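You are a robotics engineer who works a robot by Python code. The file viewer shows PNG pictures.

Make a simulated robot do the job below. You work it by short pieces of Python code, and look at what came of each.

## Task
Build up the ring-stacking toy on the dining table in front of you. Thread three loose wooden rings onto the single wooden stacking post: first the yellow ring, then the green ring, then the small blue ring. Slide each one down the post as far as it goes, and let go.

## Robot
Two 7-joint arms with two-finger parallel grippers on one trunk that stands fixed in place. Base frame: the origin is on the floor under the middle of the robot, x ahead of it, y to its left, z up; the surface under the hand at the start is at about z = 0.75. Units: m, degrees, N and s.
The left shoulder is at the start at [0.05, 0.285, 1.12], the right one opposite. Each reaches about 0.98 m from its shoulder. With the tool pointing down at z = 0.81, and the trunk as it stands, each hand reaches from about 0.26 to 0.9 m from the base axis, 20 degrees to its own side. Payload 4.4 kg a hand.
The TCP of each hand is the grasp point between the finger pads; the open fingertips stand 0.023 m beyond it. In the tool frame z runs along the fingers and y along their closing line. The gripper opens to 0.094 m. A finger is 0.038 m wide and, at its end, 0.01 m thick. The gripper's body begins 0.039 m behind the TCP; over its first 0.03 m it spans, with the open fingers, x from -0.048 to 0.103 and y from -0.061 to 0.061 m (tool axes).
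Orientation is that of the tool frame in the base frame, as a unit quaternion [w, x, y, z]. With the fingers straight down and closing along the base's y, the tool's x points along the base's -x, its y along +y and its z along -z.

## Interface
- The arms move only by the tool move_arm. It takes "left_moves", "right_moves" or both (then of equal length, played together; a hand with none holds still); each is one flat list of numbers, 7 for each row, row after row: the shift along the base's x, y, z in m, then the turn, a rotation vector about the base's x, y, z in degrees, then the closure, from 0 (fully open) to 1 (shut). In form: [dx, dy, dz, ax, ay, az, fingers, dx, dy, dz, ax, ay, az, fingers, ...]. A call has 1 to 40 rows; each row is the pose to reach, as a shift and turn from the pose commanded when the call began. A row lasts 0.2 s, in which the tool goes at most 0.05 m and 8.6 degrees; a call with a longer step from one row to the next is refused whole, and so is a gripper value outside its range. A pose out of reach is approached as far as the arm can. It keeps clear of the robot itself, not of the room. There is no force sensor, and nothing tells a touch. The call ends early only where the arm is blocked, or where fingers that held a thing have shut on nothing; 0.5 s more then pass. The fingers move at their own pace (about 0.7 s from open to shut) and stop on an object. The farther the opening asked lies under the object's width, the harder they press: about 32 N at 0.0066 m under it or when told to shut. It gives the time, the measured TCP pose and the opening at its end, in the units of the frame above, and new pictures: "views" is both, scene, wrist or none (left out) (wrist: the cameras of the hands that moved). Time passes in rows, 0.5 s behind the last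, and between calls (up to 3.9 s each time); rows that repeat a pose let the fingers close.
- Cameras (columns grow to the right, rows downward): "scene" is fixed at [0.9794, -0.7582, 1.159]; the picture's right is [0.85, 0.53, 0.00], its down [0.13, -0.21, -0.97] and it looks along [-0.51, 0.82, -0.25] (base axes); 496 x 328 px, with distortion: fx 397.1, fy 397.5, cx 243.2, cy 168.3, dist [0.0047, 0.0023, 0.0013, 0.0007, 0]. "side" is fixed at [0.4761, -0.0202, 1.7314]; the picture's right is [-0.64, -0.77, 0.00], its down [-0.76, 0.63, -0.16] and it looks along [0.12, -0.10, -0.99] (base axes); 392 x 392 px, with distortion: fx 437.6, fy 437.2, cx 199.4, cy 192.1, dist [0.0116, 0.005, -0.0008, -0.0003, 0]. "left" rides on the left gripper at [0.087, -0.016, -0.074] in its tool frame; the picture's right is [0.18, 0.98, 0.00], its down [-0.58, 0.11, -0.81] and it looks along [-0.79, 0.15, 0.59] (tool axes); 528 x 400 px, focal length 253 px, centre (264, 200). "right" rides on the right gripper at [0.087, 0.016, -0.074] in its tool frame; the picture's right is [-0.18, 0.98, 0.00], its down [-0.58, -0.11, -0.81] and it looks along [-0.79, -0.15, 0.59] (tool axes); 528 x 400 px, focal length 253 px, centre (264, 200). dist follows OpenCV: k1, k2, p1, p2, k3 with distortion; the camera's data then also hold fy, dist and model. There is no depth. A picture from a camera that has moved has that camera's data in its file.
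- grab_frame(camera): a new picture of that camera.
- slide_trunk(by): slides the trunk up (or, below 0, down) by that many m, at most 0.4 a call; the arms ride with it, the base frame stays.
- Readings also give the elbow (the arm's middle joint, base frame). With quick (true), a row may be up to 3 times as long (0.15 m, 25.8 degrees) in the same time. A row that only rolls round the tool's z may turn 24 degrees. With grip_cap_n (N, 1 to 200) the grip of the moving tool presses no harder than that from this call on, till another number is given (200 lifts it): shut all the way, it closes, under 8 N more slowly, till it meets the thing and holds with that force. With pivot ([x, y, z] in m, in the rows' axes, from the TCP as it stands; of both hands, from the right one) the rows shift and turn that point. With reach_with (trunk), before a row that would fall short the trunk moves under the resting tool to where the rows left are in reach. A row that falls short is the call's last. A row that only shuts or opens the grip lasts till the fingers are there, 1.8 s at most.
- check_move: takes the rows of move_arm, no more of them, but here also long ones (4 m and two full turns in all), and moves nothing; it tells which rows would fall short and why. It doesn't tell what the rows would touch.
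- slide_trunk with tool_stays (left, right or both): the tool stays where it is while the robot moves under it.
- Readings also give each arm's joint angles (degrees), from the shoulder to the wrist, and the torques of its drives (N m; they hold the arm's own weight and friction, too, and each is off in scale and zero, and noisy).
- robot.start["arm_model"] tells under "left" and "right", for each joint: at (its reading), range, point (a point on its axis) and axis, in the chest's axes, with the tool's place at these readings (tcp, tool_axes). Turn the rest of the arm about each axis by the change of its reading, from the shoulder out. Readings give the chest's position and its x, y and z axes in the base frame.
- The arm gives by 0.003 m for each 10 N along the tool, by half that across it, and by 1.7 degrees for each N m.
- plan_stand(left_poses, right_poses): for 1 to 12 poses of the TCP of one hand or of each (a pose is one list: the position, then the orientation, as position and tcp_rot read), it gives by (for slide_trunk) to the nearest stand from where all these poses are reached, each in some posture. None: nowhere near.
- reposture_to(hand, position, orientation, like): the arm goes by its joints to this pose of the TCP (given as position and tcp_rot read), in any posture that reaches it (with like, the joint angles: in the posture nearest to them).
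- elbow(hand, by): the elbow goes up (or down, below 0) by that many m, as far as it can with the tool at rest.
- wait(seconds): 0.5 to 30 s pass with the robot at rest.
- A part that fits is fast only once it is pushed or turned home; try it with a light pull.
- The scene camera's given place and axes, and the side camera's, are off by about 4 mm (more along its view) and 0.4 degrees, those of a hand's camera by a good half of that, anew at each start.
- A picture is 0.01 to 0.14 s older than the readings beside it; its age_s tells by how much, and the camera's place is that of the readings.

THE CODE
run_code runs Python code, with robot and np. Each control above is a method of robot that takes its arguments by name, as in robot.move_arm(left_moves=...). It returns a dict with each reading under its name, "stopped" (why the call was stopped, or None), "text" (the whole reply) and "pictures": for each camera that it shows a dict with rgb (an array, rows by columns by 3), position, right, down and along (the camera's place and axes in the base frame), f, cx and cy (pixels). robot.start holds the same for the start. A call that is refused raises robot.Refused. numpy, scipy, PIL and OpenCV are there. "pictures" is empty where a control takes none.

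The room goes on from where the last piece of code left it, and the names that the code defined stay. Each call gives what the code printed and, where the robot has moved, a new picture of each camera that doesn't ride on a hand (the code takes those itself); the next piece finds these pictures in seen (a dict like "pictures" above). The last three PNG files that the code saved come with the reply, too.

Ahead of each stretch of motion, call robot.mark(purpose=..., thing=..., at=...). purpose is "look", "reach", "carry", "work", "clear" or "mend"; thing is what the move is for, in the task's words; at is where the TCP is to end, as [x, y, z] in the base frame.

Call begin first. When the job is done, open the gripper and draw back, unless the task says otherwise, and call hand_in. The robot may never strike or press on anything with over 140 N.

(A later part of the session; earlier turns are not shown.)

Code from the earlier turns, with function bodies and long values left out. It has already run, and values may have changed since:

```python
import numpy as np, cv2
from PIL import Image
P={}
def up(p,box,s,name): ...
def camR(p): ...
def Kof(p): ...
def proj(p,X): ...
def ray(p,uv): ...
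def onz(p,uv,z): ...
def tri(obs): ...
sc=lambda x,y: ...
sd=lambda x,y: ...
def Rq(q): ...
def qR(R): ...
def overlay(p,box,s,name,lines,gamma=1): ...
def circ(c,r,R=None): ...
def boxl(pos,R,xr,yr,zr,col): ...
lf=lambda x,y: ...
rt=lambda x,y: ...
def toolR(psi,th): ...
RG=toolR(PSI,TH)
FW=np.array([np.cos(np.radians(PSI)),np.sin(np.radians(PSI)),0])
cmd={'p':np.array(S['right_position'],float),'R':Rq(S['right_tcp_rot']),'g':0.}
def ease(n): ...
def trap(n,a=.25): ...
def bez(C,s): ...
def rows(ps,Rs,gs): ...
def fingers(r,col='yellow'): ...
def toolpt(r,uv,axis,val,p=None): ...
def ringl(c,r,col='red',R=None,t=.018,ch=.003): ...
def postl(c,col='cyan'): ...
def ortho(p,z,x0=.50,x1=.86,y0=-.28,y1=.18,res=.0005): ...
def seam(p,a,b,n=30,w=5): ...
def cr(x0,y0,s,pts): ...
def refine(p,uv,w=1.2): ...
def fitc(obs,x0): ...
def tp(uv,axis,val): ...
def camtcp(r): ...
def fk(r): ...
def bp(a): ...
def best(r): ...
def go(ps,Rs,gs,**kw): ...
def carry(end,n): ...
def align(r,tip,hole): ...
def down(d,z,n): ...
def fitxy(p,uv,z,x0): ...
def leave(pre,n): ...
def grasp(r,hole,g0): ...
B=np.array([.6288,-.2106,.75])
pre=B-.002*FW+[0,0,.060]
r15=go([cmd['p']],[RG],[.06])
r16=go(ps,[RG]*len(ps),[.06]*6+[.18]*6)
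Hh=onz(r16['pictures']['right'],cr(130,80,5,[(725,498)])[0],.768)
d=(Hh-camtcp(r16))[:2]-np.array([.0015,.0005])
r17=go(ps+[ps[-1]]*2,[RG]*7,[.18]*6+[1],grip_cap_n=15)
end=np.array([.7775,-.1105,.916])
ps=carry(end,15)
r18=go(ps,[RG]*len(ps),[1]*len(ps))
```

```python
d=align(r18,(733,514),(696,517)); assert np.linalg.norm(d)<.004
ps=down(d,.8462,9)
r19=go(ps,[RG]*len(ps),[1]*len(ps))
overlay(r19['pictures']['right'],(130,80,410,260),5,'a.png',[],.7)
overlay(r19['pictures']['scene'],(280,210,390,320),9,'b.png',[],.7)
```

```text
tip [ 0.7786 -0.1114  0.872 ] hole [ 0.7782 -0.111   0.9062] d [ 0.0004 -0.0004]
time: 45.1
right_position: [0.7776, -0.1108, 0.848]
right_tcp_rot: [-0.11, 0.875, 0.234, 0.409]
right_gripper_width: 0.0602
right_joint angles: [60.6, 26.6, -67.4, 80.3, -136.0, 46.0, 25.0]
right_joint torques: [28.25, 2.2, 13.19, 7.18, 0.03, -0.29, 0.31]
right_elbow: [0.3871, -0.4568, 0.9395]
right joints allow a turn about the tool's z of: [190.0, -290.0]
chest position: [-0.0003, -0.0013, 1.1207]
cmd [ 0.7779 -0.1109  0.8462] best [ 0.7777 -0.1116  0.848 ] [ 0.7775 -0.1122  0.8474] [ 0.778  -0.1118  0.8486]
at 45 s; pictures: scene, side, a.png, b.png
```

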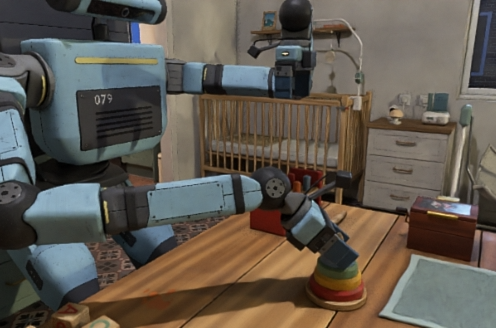

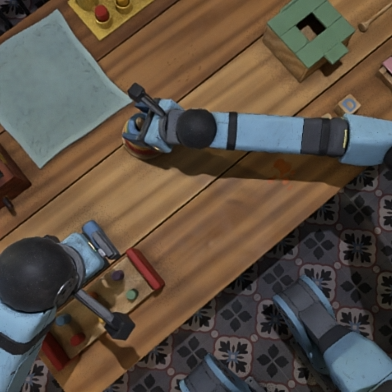

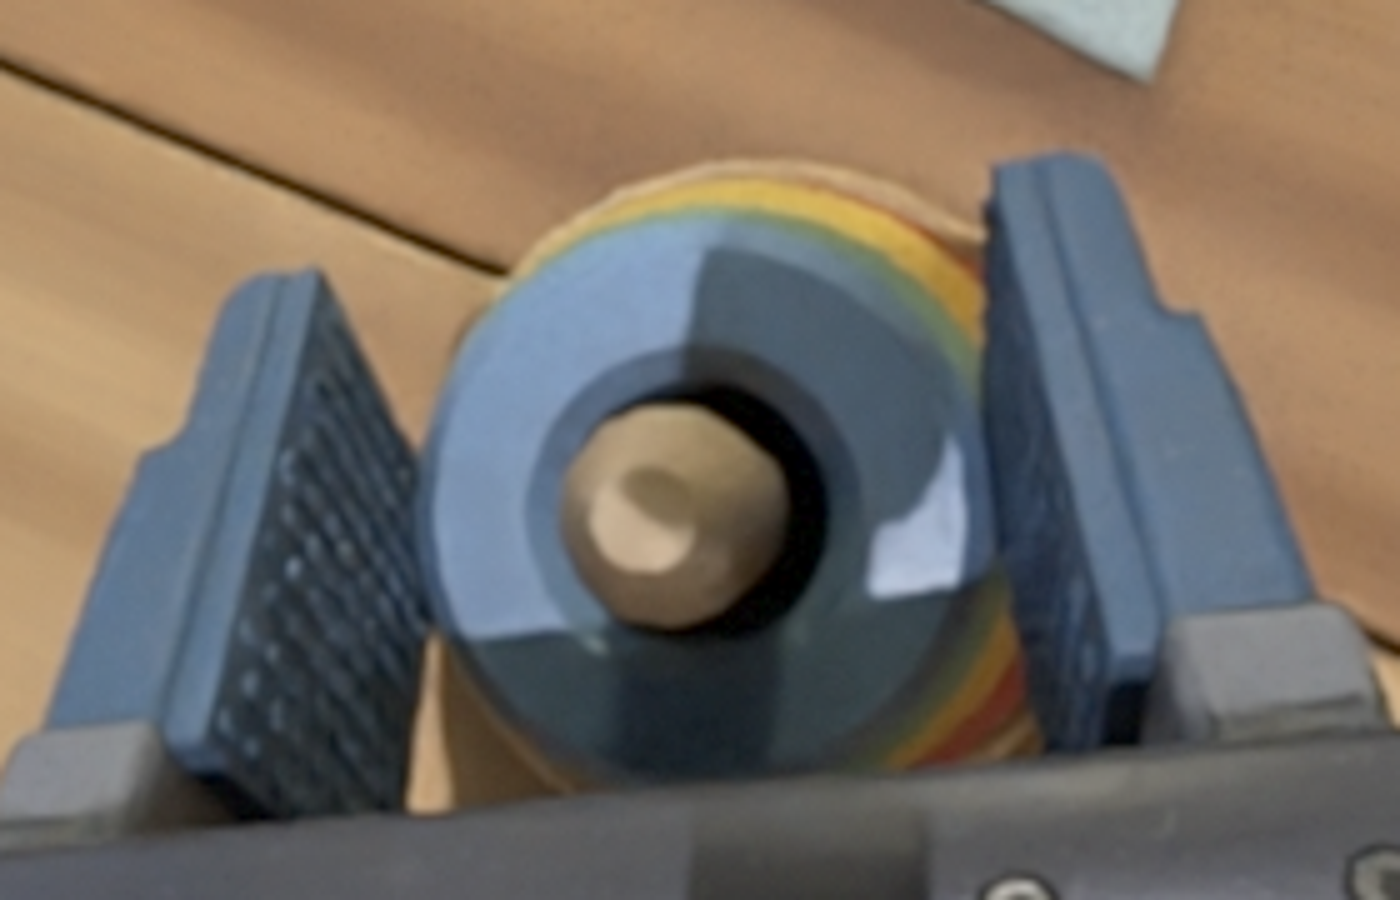

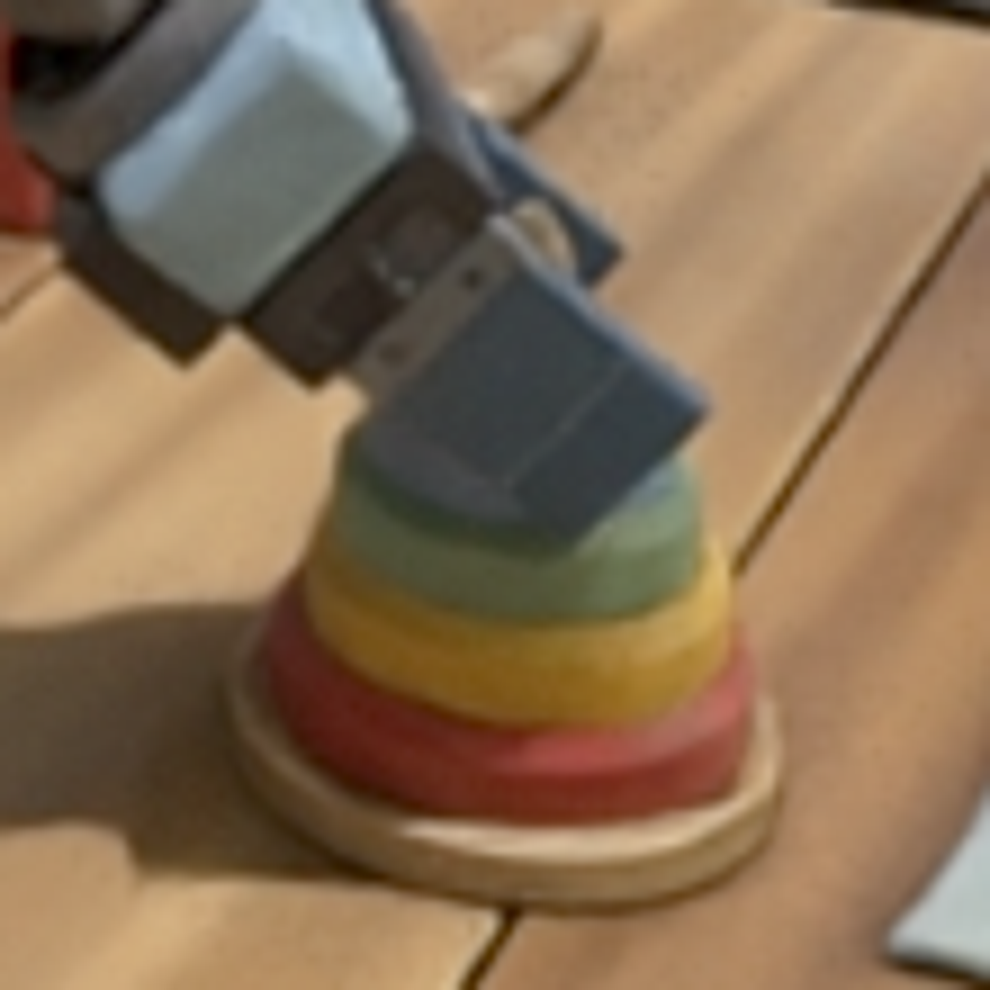

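```python
s0=cmd['p'].copy(); e=s0-.15*RG.apply([0,0,1.])
robot.mark(purpose="clear",thing="small blue ring",at=list(map(float,e)))
ps=[s0]+[s0+x*(e-s0) for x in trap(9,.4)]
r20=go(ps,[RG]*len(ps),[0]*len(ps))
overlay(r20['pictures']['scene'],(280,210,390,320),9,'a.png',[(circ([.7785,-.112,z-.004],rr)[20:55],'cyan') for z,rr in ((.7814,.0485),(.7994,.0425),(.8174,.0365),(.8354,.0305))],.7)
overlay(r20['pictures']['right'],(0,0,528,400),2,'b.png',[],.8)
sdn=robot.grab_frame(camera='side')['pictures']['side']
Image.fromarray(np.hstack([P['side']['rgb'],sdn['rgb']]).astype(np.uint8)).resize((1568,784),Image.BICUBIC).save('c.png')
```

```text
time: 48.0
right_position: [0.6775, -0.1693, 0.9426]
right_tcp_rot: [-0.11, 0.875, 0.234, 0.409]
right_gripper_width: 0.094
right_joint angles: [61.6, 41.7, -63.6, 105.6, -133.3, 57.3, 32.2]
right_joint torques: [25.12, 5.69, 15.47, 6.16, -0.19, -0.44, 0.28]
right_elbow: [0.3383, -0.5485, 0.9734]
right joints allow a turn about the tool's z of: [190.0, -280.0]
chest position: [-0.0001, -0.0013, 1.1202]
cmd [ 0.6784 -0.1683  0.9426] best [ 0.6775 -0.17    0.9427] [ 0.6776 -0.1704  0.9427] [ 0.6775 -0.1704  0.9427]
at 48 s; pictures: scene, side, a.png, b.png, c.png
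```

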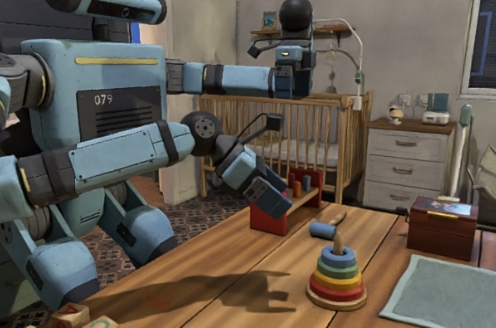

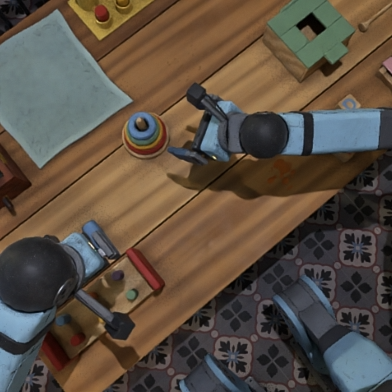

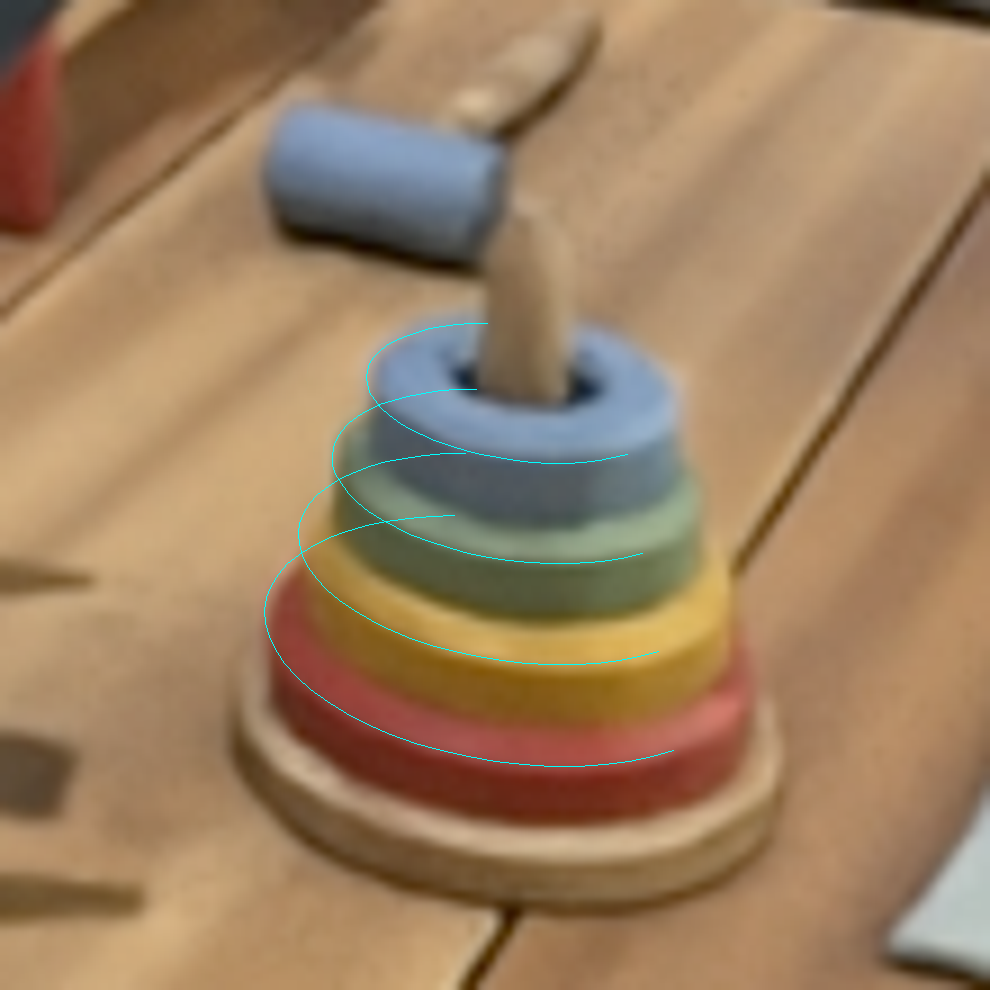

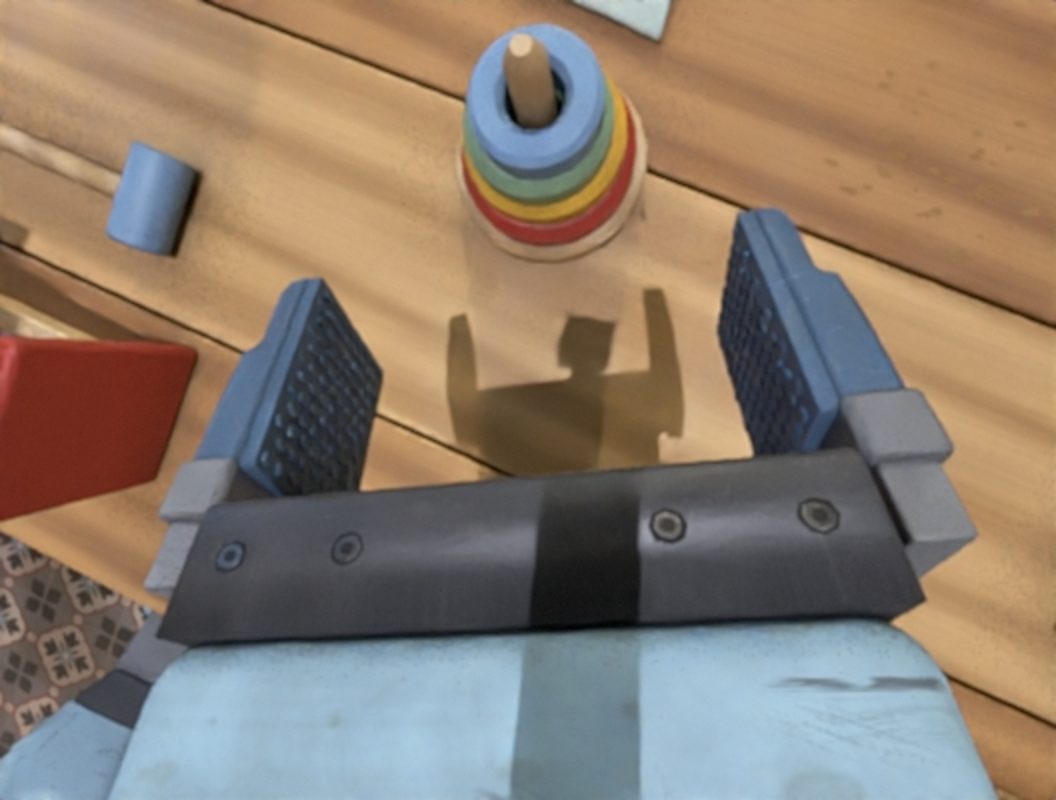

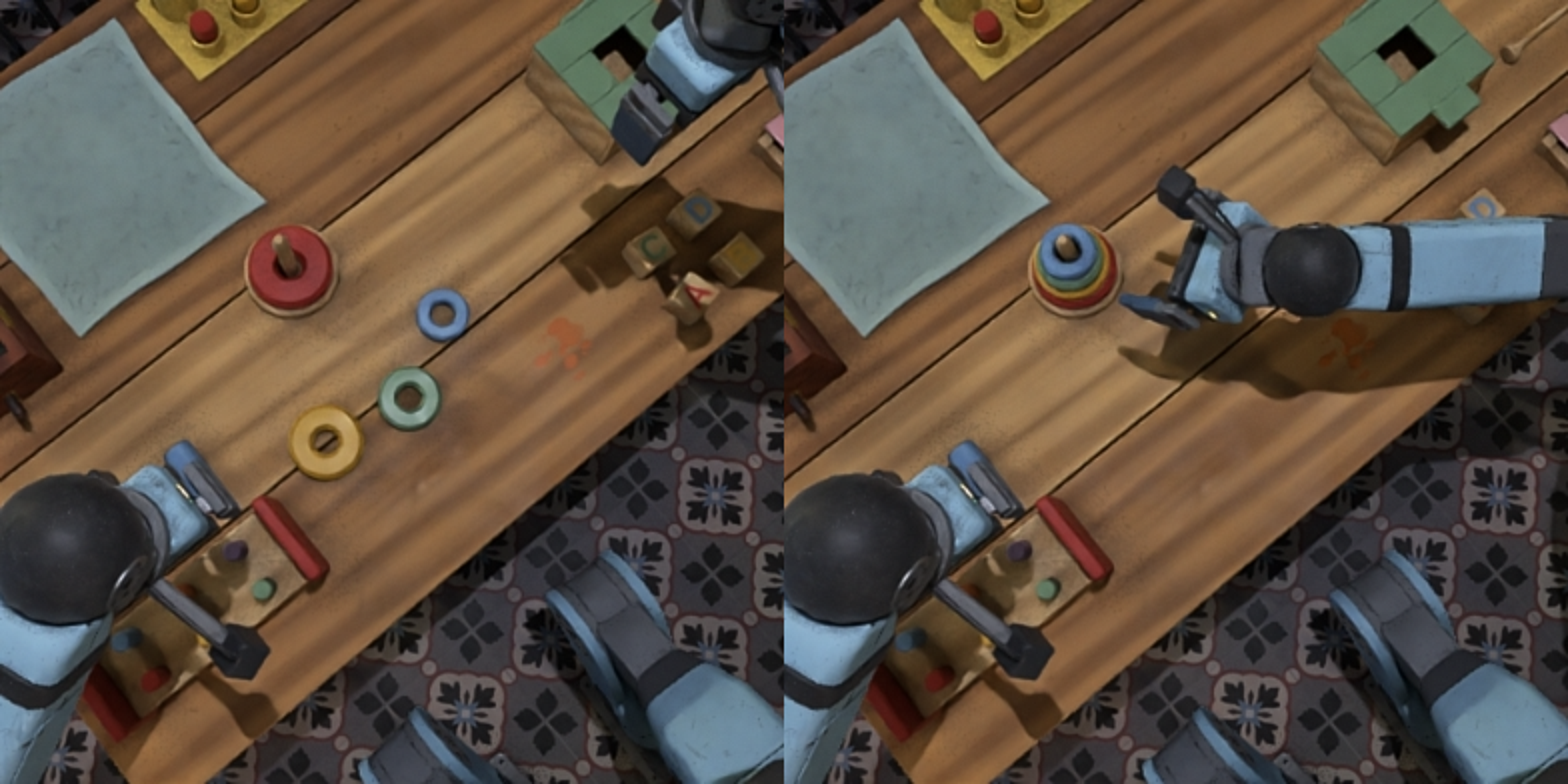

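Request:
hand_in()

```text
Handed in.
```

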